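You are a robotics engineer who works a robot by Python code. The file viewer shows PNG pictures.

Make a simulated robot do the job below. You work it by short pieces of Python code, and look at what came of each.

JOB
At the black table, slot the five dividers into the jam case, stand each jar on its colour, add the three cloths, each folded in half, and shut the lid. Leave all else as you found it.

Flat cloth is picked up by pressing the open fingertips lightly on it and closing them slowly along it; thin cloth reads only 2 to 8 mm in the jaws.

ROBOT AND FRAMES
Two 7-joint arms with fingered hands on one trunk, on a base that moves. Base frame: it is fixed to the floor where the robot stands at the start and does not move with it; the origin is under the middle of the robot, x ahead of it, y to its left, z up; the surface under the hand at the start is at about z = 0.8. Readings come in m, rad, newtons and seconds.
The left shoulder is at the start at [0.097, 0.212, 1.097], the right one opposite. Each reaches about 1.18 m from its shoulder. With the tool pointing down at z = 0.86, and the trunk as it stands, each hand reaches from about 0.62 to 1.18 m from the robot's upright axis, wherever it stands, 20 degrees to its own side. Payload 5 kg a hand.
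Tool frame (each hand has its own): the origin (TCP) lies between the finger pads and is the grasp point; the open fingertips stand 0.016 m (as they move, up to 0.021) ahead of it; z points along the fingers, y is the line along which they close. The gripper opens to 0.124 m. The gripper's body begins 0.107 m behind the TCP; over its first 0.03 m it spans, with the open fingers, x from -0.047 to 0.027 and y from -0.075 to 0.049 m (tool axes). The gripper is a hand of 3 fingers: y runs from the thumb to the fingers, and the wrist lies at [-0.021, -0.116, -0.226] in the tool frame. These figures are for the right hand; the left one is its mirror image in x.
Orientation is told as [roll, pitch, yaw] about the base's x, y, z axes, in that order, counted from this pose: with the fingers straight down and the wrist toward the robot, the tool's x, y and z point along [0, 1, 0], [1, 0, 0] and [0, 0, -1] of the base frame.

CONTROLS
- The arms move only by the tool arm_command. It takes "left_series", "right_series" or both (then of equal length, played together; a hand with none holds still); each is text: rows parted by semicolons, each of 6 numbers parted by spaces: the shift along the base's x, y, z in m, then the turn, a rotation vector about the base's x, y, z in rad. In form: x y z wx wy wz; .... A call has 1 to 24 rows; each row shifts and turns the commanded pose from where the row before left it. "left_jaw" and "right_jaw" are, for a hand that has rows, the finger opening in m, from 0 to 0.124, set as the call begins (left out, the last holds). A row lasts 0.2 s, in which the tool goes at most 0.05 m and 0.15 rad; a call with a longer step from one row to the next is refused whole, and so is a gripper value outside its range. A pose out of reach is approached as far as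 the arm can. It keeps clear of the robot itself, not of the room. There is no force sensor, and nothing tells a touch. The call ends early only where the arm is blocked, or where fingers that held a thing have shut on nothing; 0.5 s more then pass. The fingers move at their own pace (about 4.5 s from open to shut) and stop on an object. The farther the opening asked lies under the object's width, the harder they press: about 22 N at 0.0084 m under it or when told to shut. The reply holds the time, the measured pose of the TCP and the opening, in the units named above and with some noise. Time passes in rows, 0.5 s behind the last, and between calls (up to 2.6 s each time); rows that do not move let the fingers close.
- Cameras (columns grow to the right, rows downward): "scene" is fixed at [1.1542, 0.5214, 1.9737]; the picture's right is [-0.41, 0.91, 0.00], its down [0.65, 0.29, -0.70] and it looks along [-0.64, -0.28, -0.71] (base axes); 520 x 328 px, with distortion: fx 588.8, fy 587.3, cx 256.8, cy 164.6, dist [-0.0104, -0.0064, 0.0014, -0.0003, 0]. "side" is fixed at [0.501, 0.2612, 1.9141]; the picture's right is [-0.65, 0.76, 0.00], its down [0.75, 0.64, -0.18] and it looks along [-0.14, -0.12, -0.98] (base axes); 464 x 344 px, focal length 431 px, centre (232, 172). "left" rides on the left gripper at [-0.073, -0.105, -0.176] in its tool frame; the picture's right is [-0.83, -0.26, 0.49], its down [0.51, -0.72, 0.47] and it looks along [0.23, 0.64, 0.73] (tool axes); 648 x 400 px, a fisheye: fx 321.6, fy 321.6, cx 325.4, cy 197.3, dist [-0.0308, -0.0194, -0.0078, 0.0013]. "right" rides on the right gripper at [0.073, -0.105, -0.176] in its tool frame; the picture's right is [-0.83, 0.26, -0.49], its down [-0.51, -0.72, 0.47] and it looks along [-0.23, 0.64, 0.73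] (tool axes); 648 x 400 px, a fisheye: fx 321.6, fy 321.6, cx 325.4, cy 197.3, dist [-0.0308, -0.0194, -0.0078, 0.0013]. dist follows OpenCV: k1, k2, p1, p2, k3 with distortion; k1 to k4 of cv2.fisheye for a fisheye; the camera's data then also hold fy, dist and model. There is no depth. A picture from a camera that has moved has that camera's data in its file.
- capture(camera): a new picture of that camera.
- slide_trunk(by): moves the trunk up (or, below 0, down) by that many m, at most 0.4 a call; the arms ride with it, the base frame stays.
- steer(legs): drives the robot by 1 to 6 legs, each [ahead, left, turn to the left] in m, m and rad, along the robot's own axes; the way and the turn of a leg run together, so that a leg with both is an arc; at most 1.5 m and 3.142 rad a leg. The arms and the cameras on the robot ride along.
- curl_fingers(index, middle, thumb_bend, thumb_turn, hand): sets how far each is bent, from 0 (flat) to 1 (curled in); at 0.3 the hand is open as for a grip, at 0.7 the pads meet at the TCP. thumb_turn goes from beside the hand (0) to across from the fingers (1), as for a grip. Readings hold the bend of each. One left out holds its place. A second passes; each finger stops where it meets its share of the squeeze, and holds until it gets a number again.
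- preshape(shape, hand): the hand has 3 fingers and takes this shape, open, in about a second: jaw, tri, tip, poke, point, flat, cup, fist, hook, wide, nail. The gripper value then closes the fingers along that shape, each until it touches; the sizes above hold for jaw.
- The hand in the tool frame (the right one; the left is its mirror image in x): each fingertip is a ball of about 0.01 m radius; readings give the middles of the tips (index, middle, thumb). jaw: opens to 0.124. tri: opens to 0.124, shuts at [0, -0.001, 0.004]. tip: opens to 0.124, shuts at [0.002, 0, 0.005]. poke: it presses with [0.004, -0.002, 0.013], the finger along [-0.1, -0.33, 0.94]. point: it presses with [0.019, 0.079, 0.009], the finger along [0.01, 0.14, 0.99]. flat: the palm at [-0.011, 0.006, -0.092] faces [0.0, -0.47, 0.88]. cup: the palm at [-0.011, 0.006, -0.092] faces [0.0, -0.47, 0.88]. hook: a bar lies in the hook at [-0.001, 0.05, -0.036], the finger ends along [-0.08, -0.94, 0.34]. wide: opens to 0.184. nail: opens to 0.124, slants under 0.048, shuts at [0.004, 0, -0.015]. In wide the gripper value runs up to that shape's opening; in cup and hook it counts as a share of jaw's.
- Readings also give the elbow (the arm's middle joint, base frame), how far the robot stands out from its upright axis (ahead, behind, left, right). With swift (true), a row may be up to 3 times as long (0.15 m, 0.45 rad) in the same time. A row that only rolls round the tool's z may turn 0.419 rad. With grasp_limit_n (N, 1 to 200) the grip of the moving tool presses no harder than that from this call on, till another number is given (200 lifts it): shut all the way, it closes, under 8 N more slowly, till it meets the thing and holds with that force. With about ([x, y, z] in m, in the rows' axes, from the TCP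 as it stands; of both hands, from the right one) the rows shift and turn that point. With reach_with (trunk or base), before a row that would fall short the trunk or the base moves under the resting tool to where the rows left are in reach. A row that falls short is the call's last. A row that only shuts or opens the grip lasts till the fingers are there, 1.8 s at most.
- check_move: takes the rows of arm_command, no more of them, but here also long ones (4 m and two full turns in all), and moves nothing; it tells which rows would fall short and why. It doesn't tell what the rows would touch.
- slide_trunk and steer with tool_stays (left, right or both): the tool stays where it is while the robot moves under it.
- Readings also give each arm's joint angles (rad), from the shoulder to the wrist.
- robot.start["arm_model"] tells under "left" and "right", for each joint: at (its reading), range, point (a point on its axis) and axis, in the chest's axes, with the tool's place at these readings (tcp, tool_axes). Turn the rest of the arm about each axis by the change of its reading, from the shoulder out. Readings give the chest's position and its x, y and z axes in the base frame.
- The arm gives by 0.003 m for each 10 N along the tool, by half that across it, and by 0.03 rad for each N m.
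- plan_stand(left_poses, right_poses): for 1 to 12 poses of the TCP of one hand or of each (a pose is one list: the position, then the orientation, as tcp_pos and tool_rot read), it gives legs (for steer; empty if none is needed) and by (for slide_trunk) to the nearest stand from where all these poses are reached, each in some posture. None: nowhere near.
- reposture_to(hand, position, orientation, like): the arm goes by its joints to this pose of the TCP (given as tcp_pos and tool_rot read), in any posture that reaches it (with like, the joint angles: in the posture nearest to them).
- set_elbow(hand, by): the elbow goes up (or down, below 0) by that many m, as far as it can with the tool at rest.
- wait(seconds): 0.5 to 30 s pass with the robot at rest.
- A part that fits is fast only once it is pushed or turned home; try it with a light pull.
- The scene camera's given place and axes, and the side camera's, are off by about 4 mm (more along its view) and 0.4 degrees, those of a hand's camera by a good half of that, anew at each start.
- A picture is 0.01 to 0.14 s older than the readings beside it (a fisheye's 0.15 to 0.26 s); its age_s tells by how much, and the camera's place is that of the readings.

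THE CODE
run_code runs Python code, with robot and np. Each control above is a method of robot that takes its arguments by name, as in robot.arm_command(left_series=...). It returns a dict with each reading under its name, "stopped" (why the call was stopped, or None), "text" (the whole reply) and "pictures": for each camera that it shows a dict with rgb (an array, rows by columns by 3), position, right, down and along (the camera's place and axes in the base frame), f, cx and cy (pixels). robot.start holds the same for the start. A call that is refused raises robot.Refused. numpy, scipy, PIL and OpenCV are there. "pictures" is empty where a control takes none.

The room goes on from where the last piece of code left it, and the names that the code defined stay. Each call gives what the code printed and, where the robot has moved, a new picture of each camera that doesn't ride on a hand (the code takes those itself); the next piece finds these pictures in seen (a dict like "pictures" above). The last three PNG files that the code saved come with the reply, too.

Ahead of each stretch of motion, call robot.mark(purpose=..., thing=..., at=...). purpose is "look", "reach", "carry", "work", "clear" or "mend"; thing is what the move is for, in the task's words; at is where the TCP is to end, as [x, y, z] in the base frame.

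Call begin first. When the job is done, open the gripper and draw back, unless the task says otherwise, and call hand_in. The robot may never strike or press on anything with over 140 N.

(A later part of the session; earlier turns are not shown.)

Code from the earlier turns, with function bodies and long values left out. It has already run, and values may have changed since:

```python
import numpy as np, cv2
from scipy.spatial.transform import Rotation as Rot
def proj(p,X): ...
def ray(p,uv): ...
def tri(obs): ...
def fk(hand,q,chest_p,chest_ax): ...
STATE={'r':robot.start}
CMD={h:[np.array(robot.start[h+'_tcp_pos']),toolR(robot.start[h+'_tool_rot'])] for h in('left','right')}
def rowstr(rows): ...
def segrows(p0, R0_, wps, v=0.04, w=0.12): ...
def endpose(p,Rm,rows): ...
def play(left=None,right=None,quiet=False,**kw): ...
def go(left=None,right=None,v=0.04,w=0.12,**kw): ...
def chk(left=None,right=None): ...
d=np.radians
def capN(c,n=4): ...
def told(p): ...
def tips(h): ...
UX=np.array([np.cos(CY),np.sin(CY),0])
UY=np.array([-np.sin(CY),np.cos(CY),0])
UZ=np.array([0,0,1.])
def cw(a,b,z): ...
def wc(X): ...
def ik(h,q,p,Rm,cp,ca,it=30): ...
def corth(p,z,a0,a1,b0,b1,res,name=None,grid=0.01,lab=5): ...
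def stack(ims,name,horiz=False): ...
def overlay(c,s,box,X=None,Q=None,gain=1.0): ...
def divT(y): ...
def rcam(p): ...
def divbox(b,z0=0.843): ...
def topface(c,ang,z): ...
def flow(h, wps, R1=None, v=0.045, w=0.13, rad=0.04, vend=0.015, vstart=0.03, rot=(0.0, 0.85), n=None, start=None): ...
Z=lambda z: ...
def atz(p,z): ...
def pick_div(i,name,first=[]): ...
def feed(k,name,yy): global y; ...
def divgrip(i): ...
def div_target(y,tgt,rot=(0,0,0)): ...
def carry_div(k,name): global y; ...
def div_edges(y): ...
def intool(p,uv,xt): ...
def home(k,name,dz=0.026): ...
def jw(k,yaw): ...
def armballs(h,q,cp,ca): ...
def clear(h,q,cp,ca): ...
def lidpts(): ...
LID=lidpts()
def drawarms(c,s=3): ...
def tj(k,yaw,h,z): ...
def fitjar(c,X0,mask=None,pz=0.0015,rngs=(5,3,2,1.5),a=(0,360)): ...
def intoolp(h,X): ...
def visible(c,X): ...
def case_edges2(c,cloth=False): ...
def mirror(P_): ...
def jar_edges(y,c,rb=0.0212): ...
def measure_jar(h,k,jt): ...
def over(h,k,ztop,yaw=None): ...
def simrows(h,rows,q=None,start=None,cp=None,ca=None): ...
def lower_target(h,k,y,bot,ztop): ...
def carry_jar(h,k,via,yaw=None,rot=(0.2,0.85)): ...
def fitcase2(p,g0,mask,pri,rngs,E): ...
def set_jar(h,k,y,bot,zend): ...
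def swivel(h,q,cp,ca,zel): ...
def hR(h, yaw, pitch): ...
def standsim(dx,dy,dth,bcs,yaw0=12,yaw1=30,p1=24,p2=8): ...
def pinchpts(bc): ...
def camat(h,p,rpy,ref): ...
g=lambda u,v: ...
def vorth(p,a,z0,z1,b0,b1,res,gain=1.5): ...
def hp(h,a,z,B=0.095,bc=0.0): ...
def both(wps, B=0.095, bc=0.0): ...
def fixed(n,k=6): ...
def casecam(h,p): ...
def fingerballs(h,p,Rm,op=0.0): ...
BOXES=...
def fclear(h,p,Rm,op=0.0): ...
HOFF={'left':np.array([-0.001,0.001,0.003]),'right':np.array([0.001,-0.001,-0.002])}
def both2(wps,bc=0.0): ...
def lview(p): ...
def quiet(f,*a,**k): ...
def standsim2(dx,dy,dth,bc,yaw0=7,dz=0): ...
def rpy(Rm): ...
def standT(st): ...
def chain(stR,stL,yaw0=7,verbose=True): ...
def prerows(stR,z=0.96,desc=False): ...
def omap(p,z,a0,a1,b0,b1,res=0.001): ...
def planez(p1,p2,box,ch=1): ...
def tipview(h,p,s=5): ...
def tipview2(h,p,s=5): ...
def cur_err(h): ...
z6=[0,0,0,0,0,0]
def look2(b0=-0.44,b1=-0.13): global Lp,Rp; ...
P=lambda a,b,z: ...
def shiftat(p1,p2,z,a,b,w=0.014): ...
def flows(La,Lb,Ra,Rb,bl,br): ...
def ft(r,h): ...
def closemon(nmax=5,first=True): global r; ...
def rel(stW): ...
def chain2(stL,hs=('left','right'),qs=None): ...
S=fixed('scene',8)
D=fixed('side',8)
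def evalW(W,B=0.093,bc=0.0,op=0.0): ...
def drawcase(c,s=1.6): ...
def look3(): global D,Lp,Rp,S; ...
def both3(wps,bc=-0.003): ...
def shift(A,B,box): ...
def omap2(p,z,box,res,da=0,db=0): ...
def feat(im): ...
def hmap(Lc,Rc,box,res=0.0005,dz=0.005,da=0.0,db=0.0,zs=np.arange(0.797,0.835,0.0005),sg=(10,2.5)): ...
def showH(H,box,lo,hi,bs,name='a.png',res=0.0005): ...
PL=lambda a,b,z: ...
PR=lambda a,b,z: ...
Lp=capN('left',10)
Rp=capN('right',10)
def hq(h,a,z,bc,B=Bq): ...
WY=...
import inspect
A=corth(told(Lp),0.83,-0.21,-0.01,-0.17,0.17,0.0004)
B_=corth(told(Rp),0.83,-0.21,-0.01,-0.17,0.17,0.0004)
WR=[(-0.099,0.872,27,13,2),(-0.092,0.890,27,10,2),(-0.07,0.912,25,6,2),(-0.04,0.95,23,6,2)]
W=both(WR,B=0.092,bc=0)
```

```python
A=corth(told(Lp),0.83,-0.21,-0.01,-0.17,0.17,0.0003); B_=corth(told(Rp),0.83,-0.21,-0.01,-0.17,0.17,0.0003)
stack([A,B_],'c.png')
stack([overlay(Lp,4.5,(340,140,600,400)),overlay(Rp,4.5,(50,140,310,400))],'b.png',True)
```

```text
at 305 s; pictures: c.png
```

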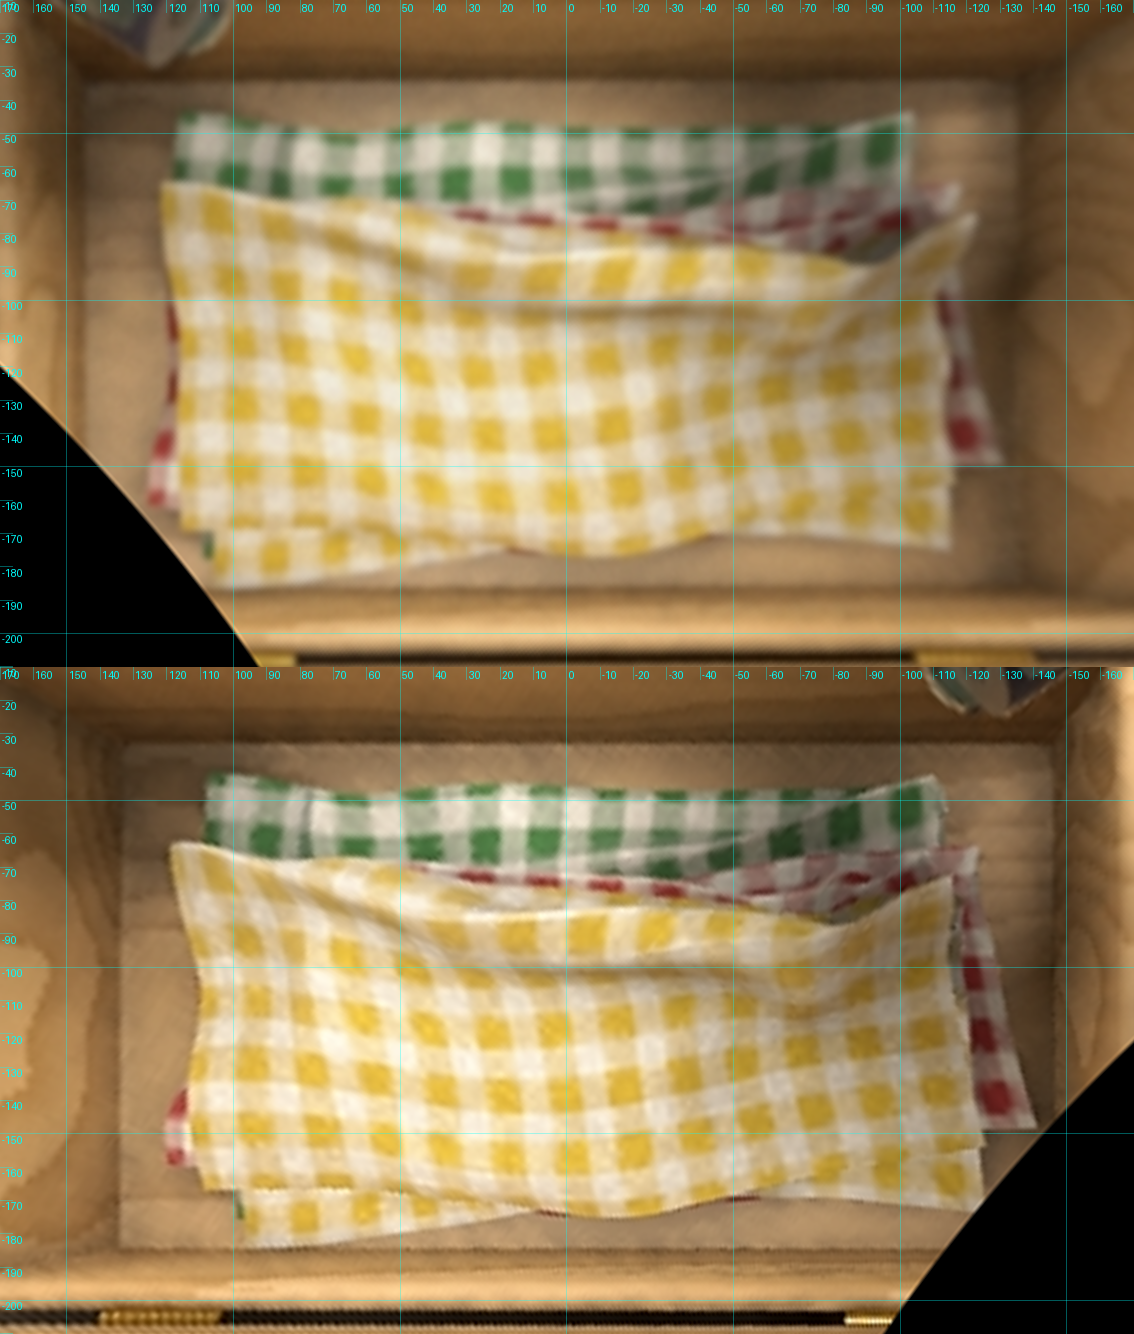

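```python
r=STATE['r']
print([ (k,v) for k,v in r.items() if k not in('pictures','text')])
am=robot.start['arm_model']
for h in('left','right'):
    print(h,{k:v for k,v in am[h].items()})
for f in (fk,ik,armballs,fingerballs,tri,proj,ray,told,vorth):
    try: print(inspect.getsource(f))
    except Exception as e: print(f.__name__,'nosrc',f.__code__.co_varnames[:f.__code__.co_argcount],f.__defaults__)
stack([overlay(S,14,(220,160,290,205),gain=1.1),overlay(D,14,(195,172,265,218),gain=1.1)],'a.png')
stack([overlay(Lp,1.5,(0,0,648,400)),overlay(Rp,1.5,(0,0,648,400))],'b.png')
```

```text
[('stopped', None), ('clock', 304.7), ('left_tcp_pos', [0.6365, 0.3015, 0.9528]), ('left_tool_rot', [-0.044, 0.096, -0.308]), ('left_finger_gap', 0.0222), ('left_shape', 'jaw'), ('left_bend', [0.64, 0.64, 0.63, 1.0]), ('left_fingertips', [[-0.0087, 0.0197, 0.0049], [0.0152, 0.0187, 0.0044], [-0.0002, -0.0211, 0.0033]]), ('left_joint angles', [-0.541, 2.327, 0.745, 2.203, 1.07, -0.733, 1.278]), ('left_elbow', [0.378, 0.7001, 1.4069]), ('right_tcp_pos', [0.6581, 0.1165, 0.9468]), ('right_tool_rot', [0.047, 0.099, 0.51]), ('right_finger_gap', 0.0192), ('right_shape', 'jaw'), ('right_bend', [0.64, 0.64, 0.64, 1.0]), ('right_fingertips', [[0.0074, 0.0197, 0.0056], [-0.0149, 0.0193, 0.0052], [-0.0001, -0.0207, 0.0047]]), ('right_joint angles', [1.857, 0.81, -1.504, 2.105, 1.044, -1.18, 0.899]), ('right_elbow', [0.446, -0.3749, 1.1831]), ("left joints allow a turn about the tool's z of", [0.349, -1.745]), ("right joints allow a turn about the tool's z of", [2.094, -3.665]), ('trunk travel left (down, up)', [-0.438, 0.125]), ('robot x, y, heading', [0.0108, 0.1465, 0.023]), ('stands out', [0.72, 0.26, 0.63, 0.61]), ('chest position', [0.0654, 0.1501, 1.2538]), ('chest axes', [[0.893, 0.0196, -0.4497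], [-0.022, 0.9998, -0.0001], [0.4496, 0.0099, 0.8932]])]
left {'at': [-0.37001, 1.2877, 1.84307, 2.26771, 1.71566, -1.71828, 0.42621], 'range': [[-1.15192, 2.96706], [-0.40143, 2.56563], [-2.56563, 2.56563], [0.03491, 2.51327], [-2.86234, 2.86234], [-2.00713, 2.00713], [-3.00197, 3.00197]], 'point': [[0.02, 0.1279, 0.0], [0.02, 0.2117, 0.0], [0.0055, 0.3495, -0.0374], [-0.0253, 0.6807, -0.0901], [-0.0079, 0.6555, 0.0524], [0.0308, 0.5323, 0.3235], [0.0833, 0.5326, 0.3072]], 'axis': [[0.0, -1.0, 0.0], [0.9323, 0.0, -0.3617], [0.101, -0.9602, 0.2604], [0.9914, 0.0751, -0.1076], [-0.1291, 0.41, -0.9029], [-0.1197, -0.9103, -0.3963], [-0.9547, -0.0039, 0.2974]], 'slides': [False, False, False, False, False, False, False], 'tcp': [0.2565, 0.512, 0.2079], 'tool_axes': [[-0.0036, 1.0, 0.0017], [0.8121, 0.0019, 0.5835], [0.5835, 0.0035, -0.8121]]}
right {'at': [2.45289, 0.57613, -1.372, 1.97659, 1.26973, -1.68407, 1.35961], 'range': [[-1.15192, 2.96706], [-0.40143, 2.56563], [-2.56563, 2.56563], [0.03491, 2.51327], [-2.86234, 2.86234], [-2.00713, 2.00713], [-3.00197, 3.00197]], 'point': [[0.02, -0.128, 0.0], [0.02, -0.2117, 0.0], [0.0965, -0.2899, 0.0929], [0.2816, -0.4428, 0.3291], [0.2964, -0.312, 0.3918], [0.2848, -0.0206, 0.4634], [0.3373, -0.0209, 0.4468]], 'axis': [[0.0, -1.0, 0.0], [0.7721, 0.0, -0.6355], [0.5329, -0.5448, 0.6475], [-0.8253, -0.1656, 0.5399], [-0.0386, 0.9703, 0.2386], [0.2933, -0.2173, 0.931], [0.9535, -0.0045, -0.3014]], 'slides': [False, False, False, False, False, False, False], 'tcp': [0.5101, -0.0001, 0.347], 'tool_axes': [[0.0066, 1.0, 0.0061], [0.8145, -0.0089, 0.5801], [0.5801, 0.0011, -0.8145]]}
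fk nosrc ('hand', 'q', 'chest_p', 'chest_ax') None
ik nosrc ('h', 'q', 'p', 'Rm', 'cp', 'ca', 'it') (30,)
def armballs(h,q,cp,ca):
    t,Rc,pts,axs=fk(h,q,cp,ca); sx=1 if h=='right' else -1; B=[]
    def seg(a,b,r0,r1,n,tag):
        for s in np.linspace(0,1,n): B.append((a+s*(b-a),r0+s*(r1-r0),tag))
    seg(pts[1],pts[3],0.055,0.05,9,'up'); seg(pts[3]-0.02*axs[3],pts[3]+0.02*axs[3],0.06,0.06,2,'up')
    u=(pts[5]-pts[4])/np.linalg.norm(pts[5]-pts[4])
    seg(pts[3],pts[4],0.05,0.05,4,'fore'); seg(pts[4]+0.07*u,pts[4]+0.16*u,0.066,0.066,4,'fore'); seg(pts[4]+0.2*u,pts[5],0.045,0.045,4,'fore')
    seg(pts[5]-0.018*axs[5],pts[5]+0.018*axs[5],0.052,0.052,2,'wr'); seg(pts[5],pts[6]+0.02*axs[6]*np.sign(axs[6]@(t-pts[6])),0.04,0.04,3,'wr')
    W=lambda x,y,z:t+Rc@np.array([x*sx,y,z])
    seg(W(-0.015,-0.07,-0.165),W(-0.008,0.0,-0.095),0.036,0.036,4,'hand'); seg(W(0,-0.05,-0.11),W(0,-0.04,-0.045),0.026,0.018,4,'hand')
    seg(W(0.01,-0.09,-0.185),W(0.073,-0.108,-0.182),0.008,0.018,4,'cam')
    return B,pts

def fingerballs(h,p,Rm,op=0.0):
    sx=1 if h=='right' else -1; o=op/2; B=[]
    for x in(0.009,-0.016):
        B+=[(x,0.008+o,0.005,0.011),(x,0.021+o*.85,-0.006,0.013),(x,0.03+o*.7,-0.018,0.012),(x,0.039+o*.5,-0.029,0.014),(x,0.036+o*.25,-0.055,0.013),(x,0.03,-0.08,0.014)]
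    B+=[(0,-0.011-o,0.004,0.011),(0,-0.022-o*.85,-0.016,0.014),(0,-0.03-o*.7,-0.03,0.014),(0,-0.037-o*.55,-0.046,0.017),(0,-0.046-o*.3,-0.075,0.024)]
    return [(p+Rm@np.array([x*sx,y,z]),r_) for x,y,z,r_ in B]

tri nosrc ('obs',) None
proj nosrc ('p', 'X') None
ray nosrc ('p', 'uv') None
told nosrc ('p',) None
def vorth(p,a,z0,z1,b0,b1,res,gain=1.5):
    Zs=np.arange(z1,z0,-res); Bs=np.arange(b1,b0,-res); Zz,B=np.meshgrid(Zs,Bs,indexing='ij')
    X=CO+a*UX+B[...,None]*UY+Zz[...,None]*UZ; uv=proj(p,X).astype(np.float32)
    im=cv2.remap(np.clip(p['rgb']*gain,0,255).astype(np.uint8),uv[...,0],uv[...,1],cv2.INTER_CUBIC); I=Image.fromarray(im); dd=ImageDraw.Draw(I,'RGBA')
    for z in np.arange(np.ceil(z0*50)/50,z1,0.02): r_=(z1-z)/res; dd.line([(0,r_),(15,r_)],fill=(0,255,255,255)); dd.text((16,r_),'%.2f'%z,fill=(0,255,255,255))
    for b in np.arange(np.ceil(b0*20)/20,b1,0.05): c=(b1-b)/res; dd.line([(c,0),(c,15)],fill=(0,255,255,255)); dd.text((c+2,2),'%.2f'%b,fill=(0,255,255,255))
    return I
at 305 s; pictures: a.png, b.png
```

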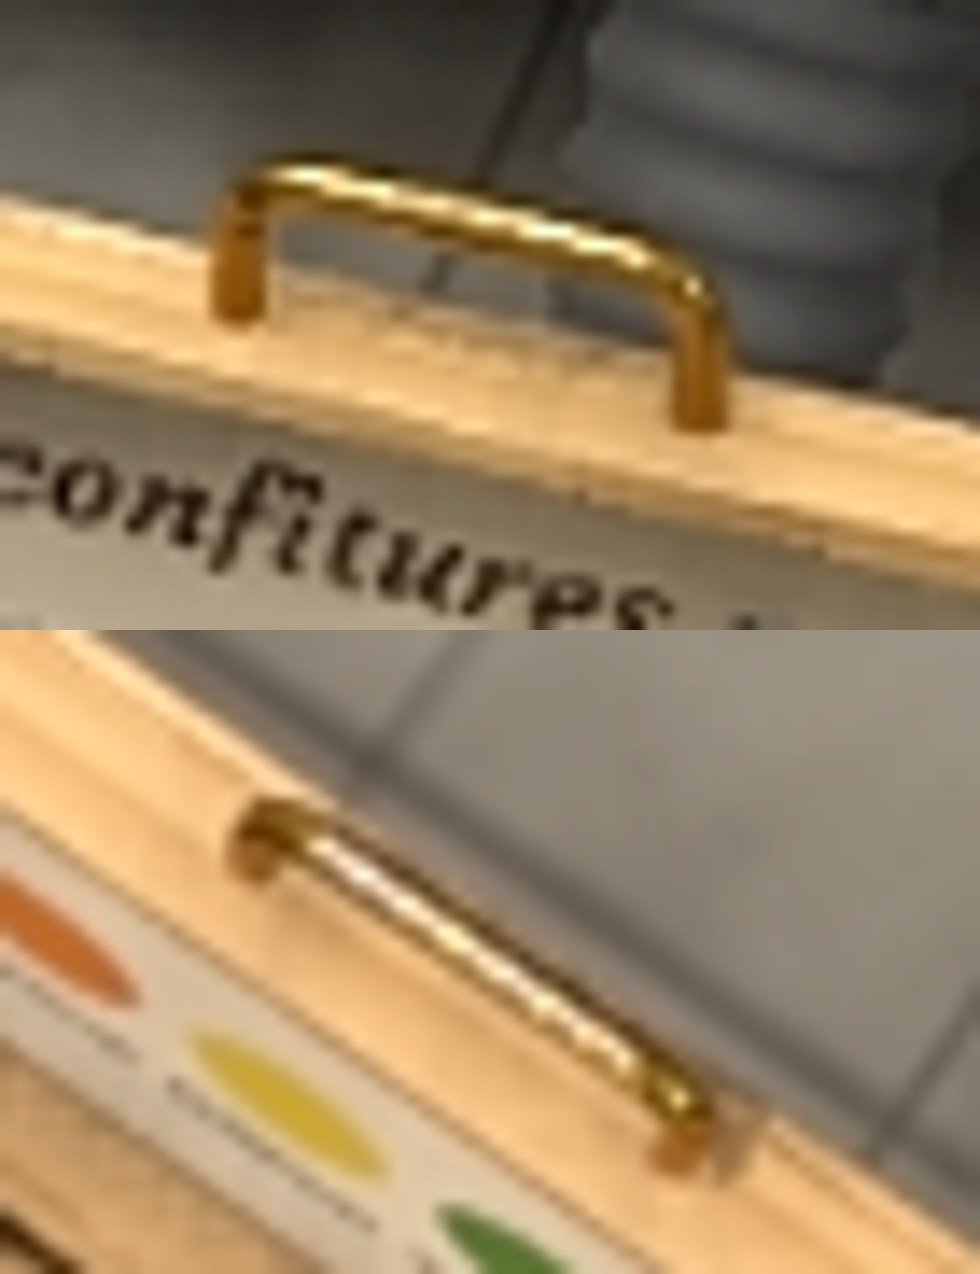

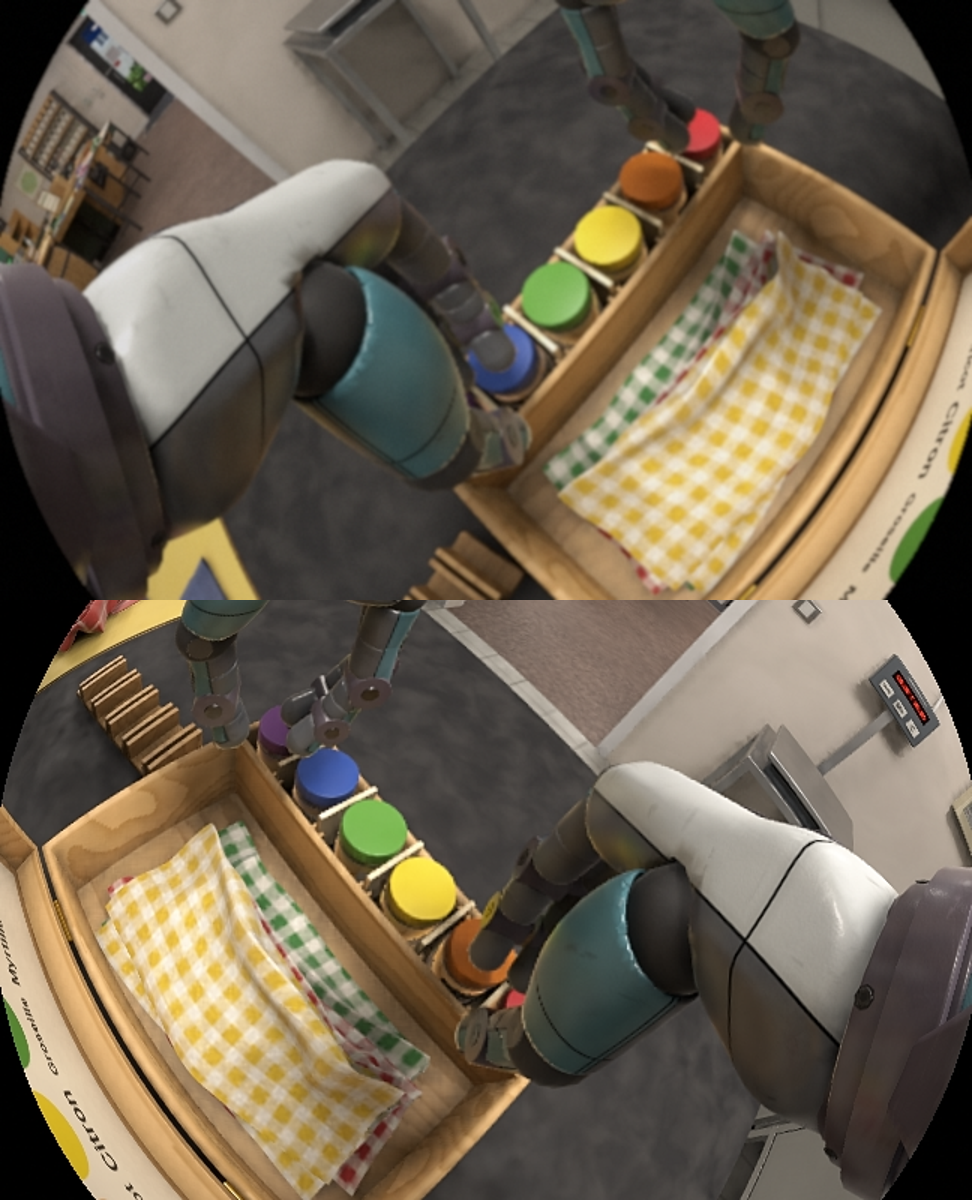

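```python
def px(x0,y0,s,u,v): return (x0+u/s-0.5,y0+v/s-0.5)
pts={'legR':((240,303),(255,232)),'legL':((700,413),(677,522)),'bar':((480,215),(480,325)),'cornR':((250,178),(270,197)),'cornL':((700,285),(690,467))}
for k,(s_,d_) in pts.items():
    o=tri([(S,px(220,160,14,*s_)),(D,px(195,172,14,*d_))])
    X=o[0] if isinstance(o,tuple) else o
    print(k,np.round(wc(X),4),o[1:] if isinstance(o,tuple) else '')
print(LID.shape, np.round([wc(x) for x in LID[[0,-1]]],3))
print(BOXES)
# min shoulder-wrist distance
r=STATE['r']; cp,ca=r['chest position'],r['chest axes']
for q4 in(2.1,2.2,2.3,2.4,2.5):
    q=np.array(r['left_joint angles']); q[3]=q4
    t,Rc,P,ax=fk('left',q,cp,ca); print(q4,np.linalg.norm(P[5]-P[1]).round(3),P[1].round(3))
```

```text
legR [-0.2552 -0.0345  1.1029] ([array([0., 0.]), array([-0., -0.])],)
legL [-0.2559  0.0347  1.1019] ([array([-0., -0.]), array([0., 0.])],)
bar [-2.6000e-01  1.0000e-04  1.1278e+00] ([array([-0.2, -0. ]), array([0.2, 0.1])],)
cornR [-0.2578 -0.0329  1.1269] ([array([0.1, 0. ]), array([-0.1, -0.1])],)
cornL [-0.2609  0.0328  1.123 ] ([array([-0.1, -0. ]), array([0.1, 0. ])],)
(709, 3) [[-0.2   -0.157  0.874]
 [-0.26   0.04   1.128]]
{'part': ([-0.029, -0.157, 0.8], [0.032, 0.157, 0.873]), 'jars': ([-0.021, -0.148, 0.8], [0.022, 0.148, 0.892]), 'wl': ([-0.198, 0.15, 0.8], [0.032, 0.157, 0.873]), 'wr': ([-0.198, -0.157, 0.8], [0.032, -0.15, 0.873]), 'wn': ([-0.198, -0.157, 0.8], [-0.191, 0.157, 0.873])}
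2.1 0.521 [0.079 0.362 1.245]
2.2 0.482 [0.079 0.362 1.245]
2.3 0.443 [0.079 0.362 1.245]
2.4 0.402 [0.079 0.362 1.245]
2.5 0.36 [0.079 0.362 1.245]
at 305 s; pictures: none, as the robot has not moved
```

```python
HA,HZ=-0.2005,0.874
TH0=100.7
def lidframe(th):
    er=np.cos(d(th))*UX+np.sin(d(th))*UZ; en=-np.sin(d(th))*UX+np.cos(d(th))*UZ
    return cw(HA,0,HZ),er,en
o,er,en=lidframe(TH0); v=cw(-0.260,0,1.1275)-o; BR,BN=v@er,v@en; print('bar r,n',BR,BN)
def barpos(th,b=0.0):
    o,er,en=lidframe(th); return o+BR*er+BN*en+b*UY
def gR(h,p,psi,yaw=0):
    s=1 if h=='left' else -1
    y=np.cos(d(p))*UX-np.sin(d(p))*UZ; z0=-np.sin(d(p))*UX-np.cos(d(p))*UZ
    z=np.cos(d(psi))*z0-s*np.sin(d(psi))*UY; x=np.cross(y,z)
    Rm=np.stack([x,y,z],1)
    return Rot.from_rotvec(d(yaw)*s*z).as_matrix()@Rm
def lidclear(balls,th):
    o,er,en=lidframe(th); m=9
    for c,r_ in balls:
        v=c-o; q=np.array([v@er,v@UY,v@en]); lo=np.array([0,-0.157,0]); hi=np.array([0.2345,0.157,0.026])
        m=min(m,np.linalg.norm(np.maximum(0,np.maximum(lo-q,q-hi)))-r_)
    return m
print('finger clearance to lid (mm) by phi (rows) and psi (cols), bar at tool z=+0.002')
for phi in(-50,-40,-30,-15,0,15,30,40,50,60):
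    row=[]
    for psi in(0,15,30,45,60):
        Rm=gR('left',phi+90-TH0,psi); p=barpos(TH0)-0.002*Rm[:,2]
        row.append(round(1000*lidclear(fingerballs('left',p,Rm,0.008),TH0),1))
    print(phi,row)
RG=np.array(am['left']['range'])
def marg(q): return np.minimum(q-RG[:,0],RG[:,1]-q)
r=STATE['r']; cp,ca=np.array(r['chest position']),r['chest axes']
for h in('left','right'):
  print(h,'start pose: shoulder-wrist distance')
  for p_ in(0,15,30,40):
    row=[]
    for psi in(0,15,30,45,60):
        Rm=gR(h,p_,psi); P=barpos(TH0); sx=1 if h=='right' else -1
        w=P+Rm@np.array([-0.021*sx,-0.116,-0.226]); sh=fk(h,r[h+'_joint angles'],cp,ca)[2][1]
        row.append((round(float(np.linalg.norm(w-sh)),2),round(float(np.linalg.norm(w-sh+0.2*UZ)),2)))
    print(p_,row)
```

```text
bar r,n 0.26013950753924825 0.011398974394101273
finger clearance to lid (mm) by phi (rows) and psi (cols), bar at tool z=+0.002
-50 [np.float64(1.9), np.float64(1.9), np.float64(2.0), np.float64(2.2), np.float64(0.7)]
-40 [np.float64(3.5), np.float64(3.5), np.float64(3.7), np.float64(3.9), np.float64(4.2)]
-30 [np.float64(5.4), np.float64(5.5), np.float64(5.6), np.float64(5.9), np.float64(6.3)]
-15 [np.float64(8.8), np.float64(8.9), np.float64(7.7), np.float64(5.2), np.float64(3.5)]
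0 [np.float64(11.6), np.float64(7.6), np.float64(4.1), np.float64(1.2), np.float64(-0.7)]
15 [np.float64(8.6), np.float64(4.7), np.float64(1.3), np.float64(-1.4), np.float64(-3.3)]
30 [np.float64(6.0), np.float64(2.5), np.float64(-0.5), np.float64(-3.0), np.float64(-6.1)]
40 [np.float64(4.6), np.float64(1.5), np.float64(-1.7), np.float64(-6.3), np.float64(-10.4)]
50 [np.float64(3.0), np.float64(-1.4), np.float64(-5.8), np.float64(-9.7), np.float64(-12.4)]
60 [np.float64(-1.5), np.float64(-5.6), np.float64(-9.0), np.float64(-11.3), np.float64(-13.0)]
left start pose: shoulder-wrist distance
0 [(0.3, 0.42), (0.27, 0.39), (0.24, 0.35), (0.22, 0.31), (0.22, 0.28)]
15 [(0.36, 0.47), (0.32, 0.44), (0.29, 0.4), (0.26, 0.36), (0.24, 0.32)]
30 [(0.41, 0.52), (0.38, 0.48), (0.35, 0.45), (0.31, 0.4), (0.28, 0.36)]
40 [(0.45, 0.54), (0.42, 0.51), (0.38, 0.47), (0.34, 0.43), (0.3, 0.38)]
right start pose: shoulder-wrist distance
0 [(0.33, 0.44), (0.3, 0.41), (0.27, 0.37), (0.25, 0.34), (0.25, 0.3)]
15 [(0.39, 0.49), (0.35, 0.46), (0.32, 0.43), (0.3, 0.39), (0.28, 0.34)]
30 [(0.44, 0.54), (0.41, 0.51), (0.38, 0.47), (0.34, 0.43), (0.31, 0.38)]
40 [(0.48, 0.57), (0.45, 0.54), (0.41, 0.5), (0.38, 0.46), (0.34, 0.41)]
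at 305 s; pictures: none, as the robot has not moved
```

```python
from scipy.optimize import least_squares
print(robot.start['chest position'],robot.start['chest axes'])
def ikm(h,P,Rm,cp,ca,q0,w=0.02):
    mid=RG.mean(1); hw=(RG[:,1]-RG[:,0])/2
    def f(q):
        t,Rc,_,_=fk(h,q,cp,ca)
        return np.r_[10*(t-P),3*Rot.from_matrix(Rc@Rm.T).as_rotvec(),w*np.exp(-marg(q)/0.15)*3,0.002*(q-q0)]
    s=least_squares(f,np.clip(q0,RG[:,0]+1e-3,RG[:,1]-1e-3),bounds=(RG[:,0],RG[:,1]),max_nfev=60)
    t,Rc,pts,_=fk(h,s.x,cp,ca)
    return s.x,np.linalg.norm(t-P)+0.2*np.linalg.norm(Rot.from_matrix(Rc@Rm.T).as_rotvec()),pts
for h in('left','right'):
  q0=np.array(r[h+'_joint angles'])
  for dz in(0,-0.1,-0.2):
    for p_,psi in((20,0),(30,0),(30,15),(35,10),(40,15)):
        q,e,pts=ikm(h,barpos(TH0),gR(h,p_,psi),cp+dz*UZ,ca,q0)
        print(h,dz,p_,psi,'e%.3f'%e,'marg %.2f j%d'%(marg(q).min(),marg(q).argmin()+1),np.round(q,2),'elb',np.round(pts[3],2))
```

```text
[0.0805, 0.0, 1.1091] [[0.813, -0.0001, -0.5823], [0.0001, 1.0, 0.0], [0.5823, -0.0001, 0.813]]
left 0 20 0 e0.000 marg 0.05 j4 [-0.67  2.45  1.55  2.46  1.69 -1.55  1.84] elb [0.43 0.65 1.41]
left 0 30 0 e0.000 marg 0.13 j2 [-0.71  2.43  1.54  2.37  1.82 -1.53  1.73] elb [0.43 0.65 1.39]
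left 0 30 15 e0.000 marg 0.06 j4 [-0.66  2.28  1.46  2.45  1.78 -1.3   1.81] elb [0.38 0.71 1.39]
left 0 35 10 e0.000 marg 0.13 j4 [-0.69  2.33  1.49  2.38  1.87 -1.38  1.74] elb [0.4  0.69 1.38]
left 0 40 15 e0.000 marg 0.15 j4 [-0.68  2.29  1.44  2.36  1.94 -1.3   1.72] elb [0.38 0.71 1.38]
left -0.1 20 0 e0.000 marg 0.12 j2 [-0.45  2.44  1.56  2.35  1.92 -1.56  1.72] elb [0.38 0.65 1.38]
left -0.1 30 0 e0.000 marg 0.13 j2 [-0.5   2.44  1.55  2.27  2.04 -1.57  1.64] elb [0.39 0.65 1.36]
left -0.1 30 15 e0.000 marg 0.17 j4 [-0.5   2.29  1.54  2.35  2.01 -1.39  1.73] elb [0.35 0.7  1.34]
left -0.1 35 10 e0.000 marg 0.22 j2 [-0.53  2.34  1.55  2.28  2.09 -1.46  1.67] elb [0.37 0.69 1.34]
left -0.1 40 15 e0.000 marg 0.25 j4 [-0.55  2.3   1.53  2.27  2.14 -1.42  1.67] elb [0.37 0.7  1.32]
left -0.2 20 0 e0.000 marg 0.11 j2 [-0.26  2.45  1.55  2.19  2.1  -1.61  1.58] elb [0.34 0.64 1.34]
left -0.2 30 0 e0.000 marg 0.11 j2 [-0.32  2.46  1.54  2.12  2.21 -1.64  1.53] elb [0.35 0.64 1.32]
left -0.2 30 15 e0.000 marg 0.24 j2 [-0.33  2.33  1.55  2.2   2.2  -1.47  1.64] elb [0.32 0.69 1.29]
left -0.2 35 10 e0.000 marg 0.19 j2 [-0.36  2.38  1.55  2.13  2.26 -1.55  1.58] elb [0.34 0.67 1.3 ]
left -0.2 40 15 e0.000 marg 0.23 j2 [-0.39  2.34  1.55  2.13  2.31 -1.52  1.61] elb [0.34 0.69 1.28]
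right 0 20 0 e0.000 marg 0.12 j4 [ 2.45  0.54 -1.58  2.39  1.67 -1.51  1.77] elb [ 0.48 -0.27  1.42]
right 0 30 0 e0.000 marg 0.21 j4 [ 2.43  0.55 -1.6   2.3   1.82 -1.49  1.66] elb [ 0.49 -0.27  1.41]
right 0 30 15 e0.000 marg 0.14 j4 [ 2.3   0.69 -1.5   2.38  1.74 -1.39  1.77] elb [ 0.47 -0.33  1.35]
right 0 35 10 e0.000 marg 0.21 j4 [ 2.34  0.65 -1.55  2.3   1.85 -1.42  1.69] elb [ 0.48 -0.31  1.37]
right 0 40 15 e0.000 marg 0.23 j4 [ 2.29  0.69 -1.53  2.29  1.9  -1.38  1.69] elb [ 0.47 -0.33  1.35]
right -0.1 20 0 e0.000 marg 0.23 j4 [ 2.55  0.55 -1.45  2.28  1.87 -1.6   1.68] elb [ 0.46 -0.27  1.36]
right -0.1 30 0 e0.000 marg 0.32 j4 [ 2.54  0.55 -1.49  2.2   2.   -1.59  1.59] elb [ 0.46 -0.27  1.35]
right -0.1 30 15 e0.000 marg 0.24 j4 [ 2.42  0.68 -1.38  2.28  1.94 -1.48  1.72] elb [ 0.46 -0.33  1.3 ]
right -0.1 35 10 e0.000 marg 0.31 j4 [ 2.46  0.64 -1.44  2.21  2.03 -1.52  1.64] elb [ 0.46 -0.31  1.32]
right -0.1 40 15 e0.000 marg 0.32 j4 [ 2.42  0.67 -1.43  2.19  2.08 -1.49  1.66] elb [ 0.46 -0.32  1.3 ]
right -0.2 20 0 e0.000 marg 0.30 j6 [ 2.66  0.54 -1.36  2.13  2.01 -1.71  1.58] elb [ 0.44 -0.27  1.3 ]
right -0.2 30 0 e0.000 marg 0.30 j6 [ 2.65  0.54 -1.41  2.05  2.14 -1.71  1.52] elb [ 0.44 -0.27  1.3 ]
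right -0.2 30 15 e0.000 marg 0.38 j4 [ 2.53  0.65 -1.3   2.13  2.1  -1.59  1.67] elb [ 0.44 -0.32  1.24]
right -0.2 35 10 e0.000 marg 0.37 j6 [ 2.57  0.61 -1.37  2.06  2.18 -1.64  1.59] elb [ 0.45 -0.3   1.26]
right -0.2 40 15 e0.000 marg 0.41 j6 [ 2.53  0.64 -1.36  2.06  2.23 -1.6   1.63] elb [ 0.45 -0.31  1.24]
at 305 s; pictures: none, as the robot has not moved
```

```python
for h in('left','right'):
  q0=np.array(r[h+'_joint angles'])
  for th,p_,psi in((60,35,10),(30,45,15),(0,50,0),(0,55,15),(0,60,30),(0,70,30),(0,70,45),(0,80,45)):
        q,e,pts=ikm(h,barpos(th),gR(h,p_,psi),cp,ca,q0)
        Rm=gR(h,p_,psi); P=barpos(th)-0.003*Rm[:,2]
        B,_=armballs(h,q,cp,ca); fb=fingerballs(h,P,Rm,0.008)
        print(h,th,p_,psi,'e%.3f'%e,'marg %.2f j%d'%(marg(q).min(),marg(q).argmin()+1),np.round(q,2),'elb',np.round(pts[3],2),'lid arm %.3f fing %.4f'%(lidclear([(c,rr) for c,rr,_ in B],th),lidclear(fb,th)),'table %.3f'%(min(c[2]-rr for c,rr in fb+[(c,rr) for c,rr,_ in B])-0.801))
```

```text
left 60 35 10 e0.000 marg 0.16 j2 [-0.81  2.4   1.44  1.97  1.8  -1.41  1.39] elb [0.43 0.67 1.35] lid arm 0.058 fing 0.0089 table 0.282
left 30 45 15 e0.000 marg 0.07 j2 [-0.95  2.5   1.35  1.61  1.91 -1.33  1.16] elb [0.47 0.63 1.3 ] lid arm 0.049 fing 0.0098 table 0.186
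left 0 50 0 e0.056 marg 0.00 j2 [-1.15  2.57  1.4   1.47  1.73 -1.4   0.97] elb [0.49 0.6  1.22] lid arm 0.035 fing 0.0042 table 0.058
left 0 55 15 e0.027 marg 0.00 j1 [-1.15  2.57  1.35  1.38  1.94 -1.31  1.  ] elb [0.49 0.6  1.22] lid arm 0.035 fing 0.0052 table 0.052
left 0 60 30 e0.002 marg 0.00 j2 [-1.12  2.57  1.22  1.32  2.21 -1.18  1.  ] elb [0.49 0.6  1.23] lid arm 0.037 fing 0.0064 table 0.045
left 0 70 30 e0.025 marg 0.00 j1 [-1.15  2.57  1.24  1.26  2.29 -1.3   1.02] elb [0.49 0.6  1.21] lid arm 0.036 fing 0.0087 table 0.039
left 0 70 45 e0.001 marg 0.02 j2 [-1.08  2.54  1.06  1.32  2.54 -1.07  1.03] elb [0.49 0.61 1.24] lid arm 0.036 fing 0.0073 table 0.036
left 0 80 45 e0.006 marg 0.00 j1 [-1.15  2.57  1.14  1.21  2.56 -1.25  1.09] elb [0.49 0.6  1.21] lid arm 0.038 fing 0.0044 table 0.032
right 60 35 10 e0.000 marg 0.60 j6 [ 2.3   0.55 -1.66  1.88  1.8  -1.4   1.34] elb [ 0.51 -0.27  1.35] lid arm 0.058 fing 0.0089 table 0.282
right 30 45 15 e0.000 marg 0.61 j6 [ 2.11  0.45 -1.67  1.5   1.86 -1.4   1.12] elb [ 0.54 -0.23  1.27] lid arm 0.049 fing 0.0098 table 0.186
right 0 50 0 e0.000 marg 0.55 j6 [ 2.04  0.21 -1.87  1.14  1.87 -1.45  0.81] elb [ 0.56 -0.11  1.23] lid arm 0.039 fing 0.0042 table 0.058
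right 0 55 15 e0.000 marg 0.57 j6 [ 1.94  0.29 -1.74  1.14  1.93 -1.43  0.9 ] elb [ 0.56 -0.16  1.2 ] lid arm 0.040 fing 0.0052 table 0.052
right 0 60 30 e0.000 marg 0.61 j6 [ 1.83  0.38 -1.57  1.17  1.95 -1.4   1.04] elb [ 0.54 -0.2   1.15] lid arm 0.038 fing 0.0064 table 0.045
right 0 70 30 e0.000 marg 0.49 j6 [ 1.85  0.3  -1.66  1.    2.12 -1.52  0.99] elb [ 0.55 -0.16  1.15] lid arm 0.043 fing 0.0087 table 0.039
right 0 70 45 e0.000 marg 0.61 j6 [ 1.7   0.43 -1.41  1.18  2.   -1.4   1.22] elb [ 0.52 -0.22  1.1 ] lid arm 0.036 fing 0.0073 table 0.036
right 0 80 45 e0.000 marg 0.52 j6 [ 1.75  0.37 -1.53  1.04  2.18 -1.49  1.21] elb [ 0.53 -0.19  1.12] lid arm 0.040 fing 0.0044 table 0.032
at 305 s; pictures: none, as the robot has not moved
```

```python
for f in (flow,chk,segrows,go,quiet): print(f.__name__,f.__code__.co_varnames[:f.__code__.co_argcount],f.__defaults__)
print(HOFF)
P0,PSI=24,4
Rg=gR('right',P0,PSI)
for op in(0.008,0.02,0.024,0.028):
    print(op,[round(1000*lidclear(fingerballs('right',barpos(TH0)-dz*Rg[:,2],Rg,op),TH0),1) for dz in(0.0,0.002,0.004)])
Pg=barpos(TH0)-0.003*Rg[:,2]
pre=Pg-0.05*Rg[:,2]
def bez(P,n):
    P=np.array(P); out=[]
    for t in np.linspace(0,1,n+1)[1:]:
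        s=t*t*(3-2*t)*0.6+0.4*t; Q=P.copy()
        while len(Q)>1: Q=Q[:-1]*(1-s)+Q[1:]*s
        out.append((Q[0],s))
    return out
def curve(h,P,R1,n):
    p,R0=CMD[h]; rv=Rot.from_matrix(R1@R0.T).as_rotvec()
    return segrows(p,R0,[(x,Rot.from_rotvec(rv*s).as_matrix()@R0,1) for x,s in bez([p]+P,n)])
rowsR=curve('right',[cw(-0.03,-0.085,1.12),pre-0.07*Rg[:,2]+0.02*UX,pre],Rg,14)
rowsL=curve('left',[cw(-0.04,0.14,1.03),cw(-0.04,0.29,1.03)],hR('left',55,0),14)
print(np.abs(np.array(rowsR)[:,:3]).max(),np.linalg.norm(np.array(rowsR)[:,:3],axis=1).max())
_,qR=simrows('right',rowsR); simrows('left',rowsL)
print(robot.check_move(left_series=rowstr(rowsL),right_series=rowstr(rowsR))['text'])
def arcpose(th):
    p=P0+(62-P0)*(TH0-th)/TH0; Rm=gR('right',p,PSI); return barpos(th)-0.003*Rm[:,2],Rm
long=segrows(*CMD['right'],[(cw(-0.08,-0.06,1.14),hR('right',12,15),1),(pre,Rg,1),(Pg,Rg,1)]+[(*arcpose(th),1) for th in(85,70,55,40,25,12,0)])
print(robot.check_move(right_series=rowstr(long))['text'])
```

```text
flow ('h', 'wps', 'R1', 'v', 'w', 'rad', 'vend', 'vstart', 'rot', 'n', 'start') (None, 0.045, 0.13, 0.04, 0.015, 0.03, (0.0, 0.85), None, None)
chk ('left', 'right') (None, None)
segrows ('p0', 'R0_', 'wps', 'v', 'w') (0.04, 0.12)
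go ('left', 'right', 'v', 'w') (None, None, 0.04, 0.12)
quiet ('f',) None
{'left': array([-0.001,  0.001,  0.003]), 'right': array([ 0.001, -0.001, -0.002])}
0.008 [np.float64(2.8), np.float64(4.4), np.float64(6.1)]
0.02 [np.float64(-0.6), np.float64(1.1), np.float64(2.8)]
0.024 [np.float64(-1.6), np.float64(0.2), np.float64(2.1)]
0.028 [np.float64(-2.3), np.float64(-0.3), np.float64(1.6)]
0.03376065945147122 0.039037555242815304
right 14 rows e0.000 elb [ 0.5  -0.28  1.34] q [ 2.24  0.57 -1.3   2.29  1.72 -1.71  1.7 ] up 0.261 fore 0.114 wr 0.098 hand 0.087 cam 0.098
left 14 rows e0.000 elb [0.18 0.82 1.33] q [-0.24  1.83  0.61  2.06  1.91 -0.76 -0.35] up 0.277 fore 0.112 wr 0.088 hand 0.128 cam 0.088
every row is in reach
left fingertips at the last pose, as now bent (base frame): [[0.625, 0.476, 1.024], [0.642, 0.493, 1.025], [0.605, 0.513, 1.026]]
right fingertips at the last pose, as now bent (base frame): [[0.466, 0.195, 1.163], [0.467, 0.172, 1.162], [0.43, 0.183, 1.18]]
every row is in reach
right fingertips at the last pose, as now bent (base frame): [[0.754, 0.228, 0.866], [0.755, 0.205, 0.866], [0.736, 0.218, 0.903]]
at 305 s; pictures: scene, side
```

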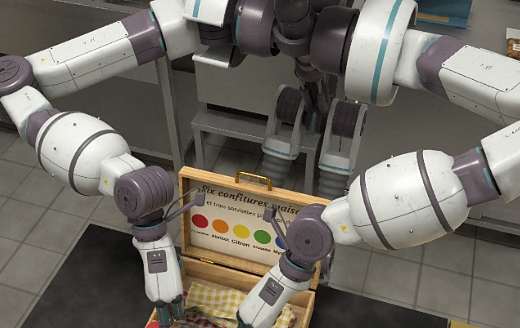

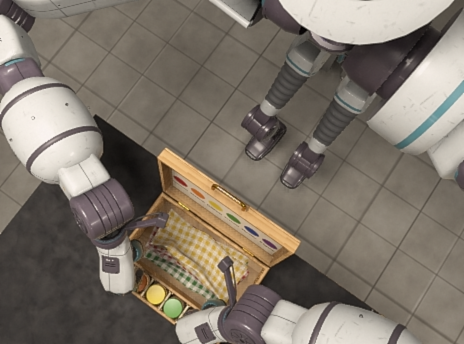

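```python
pr,Rr=CMD['right']; pl,Rl=CMD['left']; qr=r['right_joint angles']; ql=r['left_joint angles']; mn=9; mh=9
for a_,b_ in zip(rowsR,rowsL):
    pr,Rr=endpose(pr,Rr,[a_]); pl,Rl=endpose(pl,Rl,[b_])
    mn=min(mn,min(np.linalg.norm(LID-c,axis=1).min()-rr for c,rr in fingerballs('right',pr,Rr,0.024)))
    qr,_=ik('right',qr,pr,Rr,cp,ca); ql,_=ik('left',ql,pl,Rl,cp,ca)
    BR_,_=armballs('right',qr,cp,ca); BL_,_=armballs('left',ql,cp,ca)
    mh=min(mh,min(np.linalg.norm(c1-c2)-r1-r2 for c1,r1,_ in BR_ for c2,r2,_ in BL_))
print('fingers-lid',mn,'arm-arm',mh)
assert mn>0.015 and mh>0.02
robot.mark(purpose='reach',thing='lid',at=[float(x) for x in Pg])
r=play(left=rowsL,right=rowsR,right_jaw=0.024,left_jaw=0.04)
S=fixed('scene',6); D=fixed('side',6); Lp=capN('left',6);Rp=capN('right',6)
stack([overlay(S,8,(200,110,330,215),gain=1.1),overlay(D,8,(170,150,300,240),gain=1.1)],'a.png')
stack([overlay(Lp,2,(0,0,648,400)),overlay(Rp,2,(0,0,648,400))],'b.png')
```

```text
fingers-lid 0.039530065875028234 arm-arm 0.10355348974855208
t 308.1 stopped None
left [0.6187, 0.4977, 1.0299] [0.0, -0.002, -0.861] gap 0.0414 elbow [0.1829, 0.8221, 1.331] q [-0.265, 1.824, 0.637, 2.059, 1.901, -0.766, -0.351]
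right [0.4513, 0.1849, 1.1747] [0.068, 0.419, 0.1] gap 0.0229 elbow [0.5021, -0.284, 1.3422] q [2.244, 0.576, -1.307, 2.288, 1.721, -1.698, 1.691]
  err [ 1.1 -0.7 -0.1] [-0.002 -0.001 -0.001]
  err [ 2.  -1.5 -1.1] [-0.002 -0.     0.001]
at 308 s; pictures: scene, side, a.png, b.png
```

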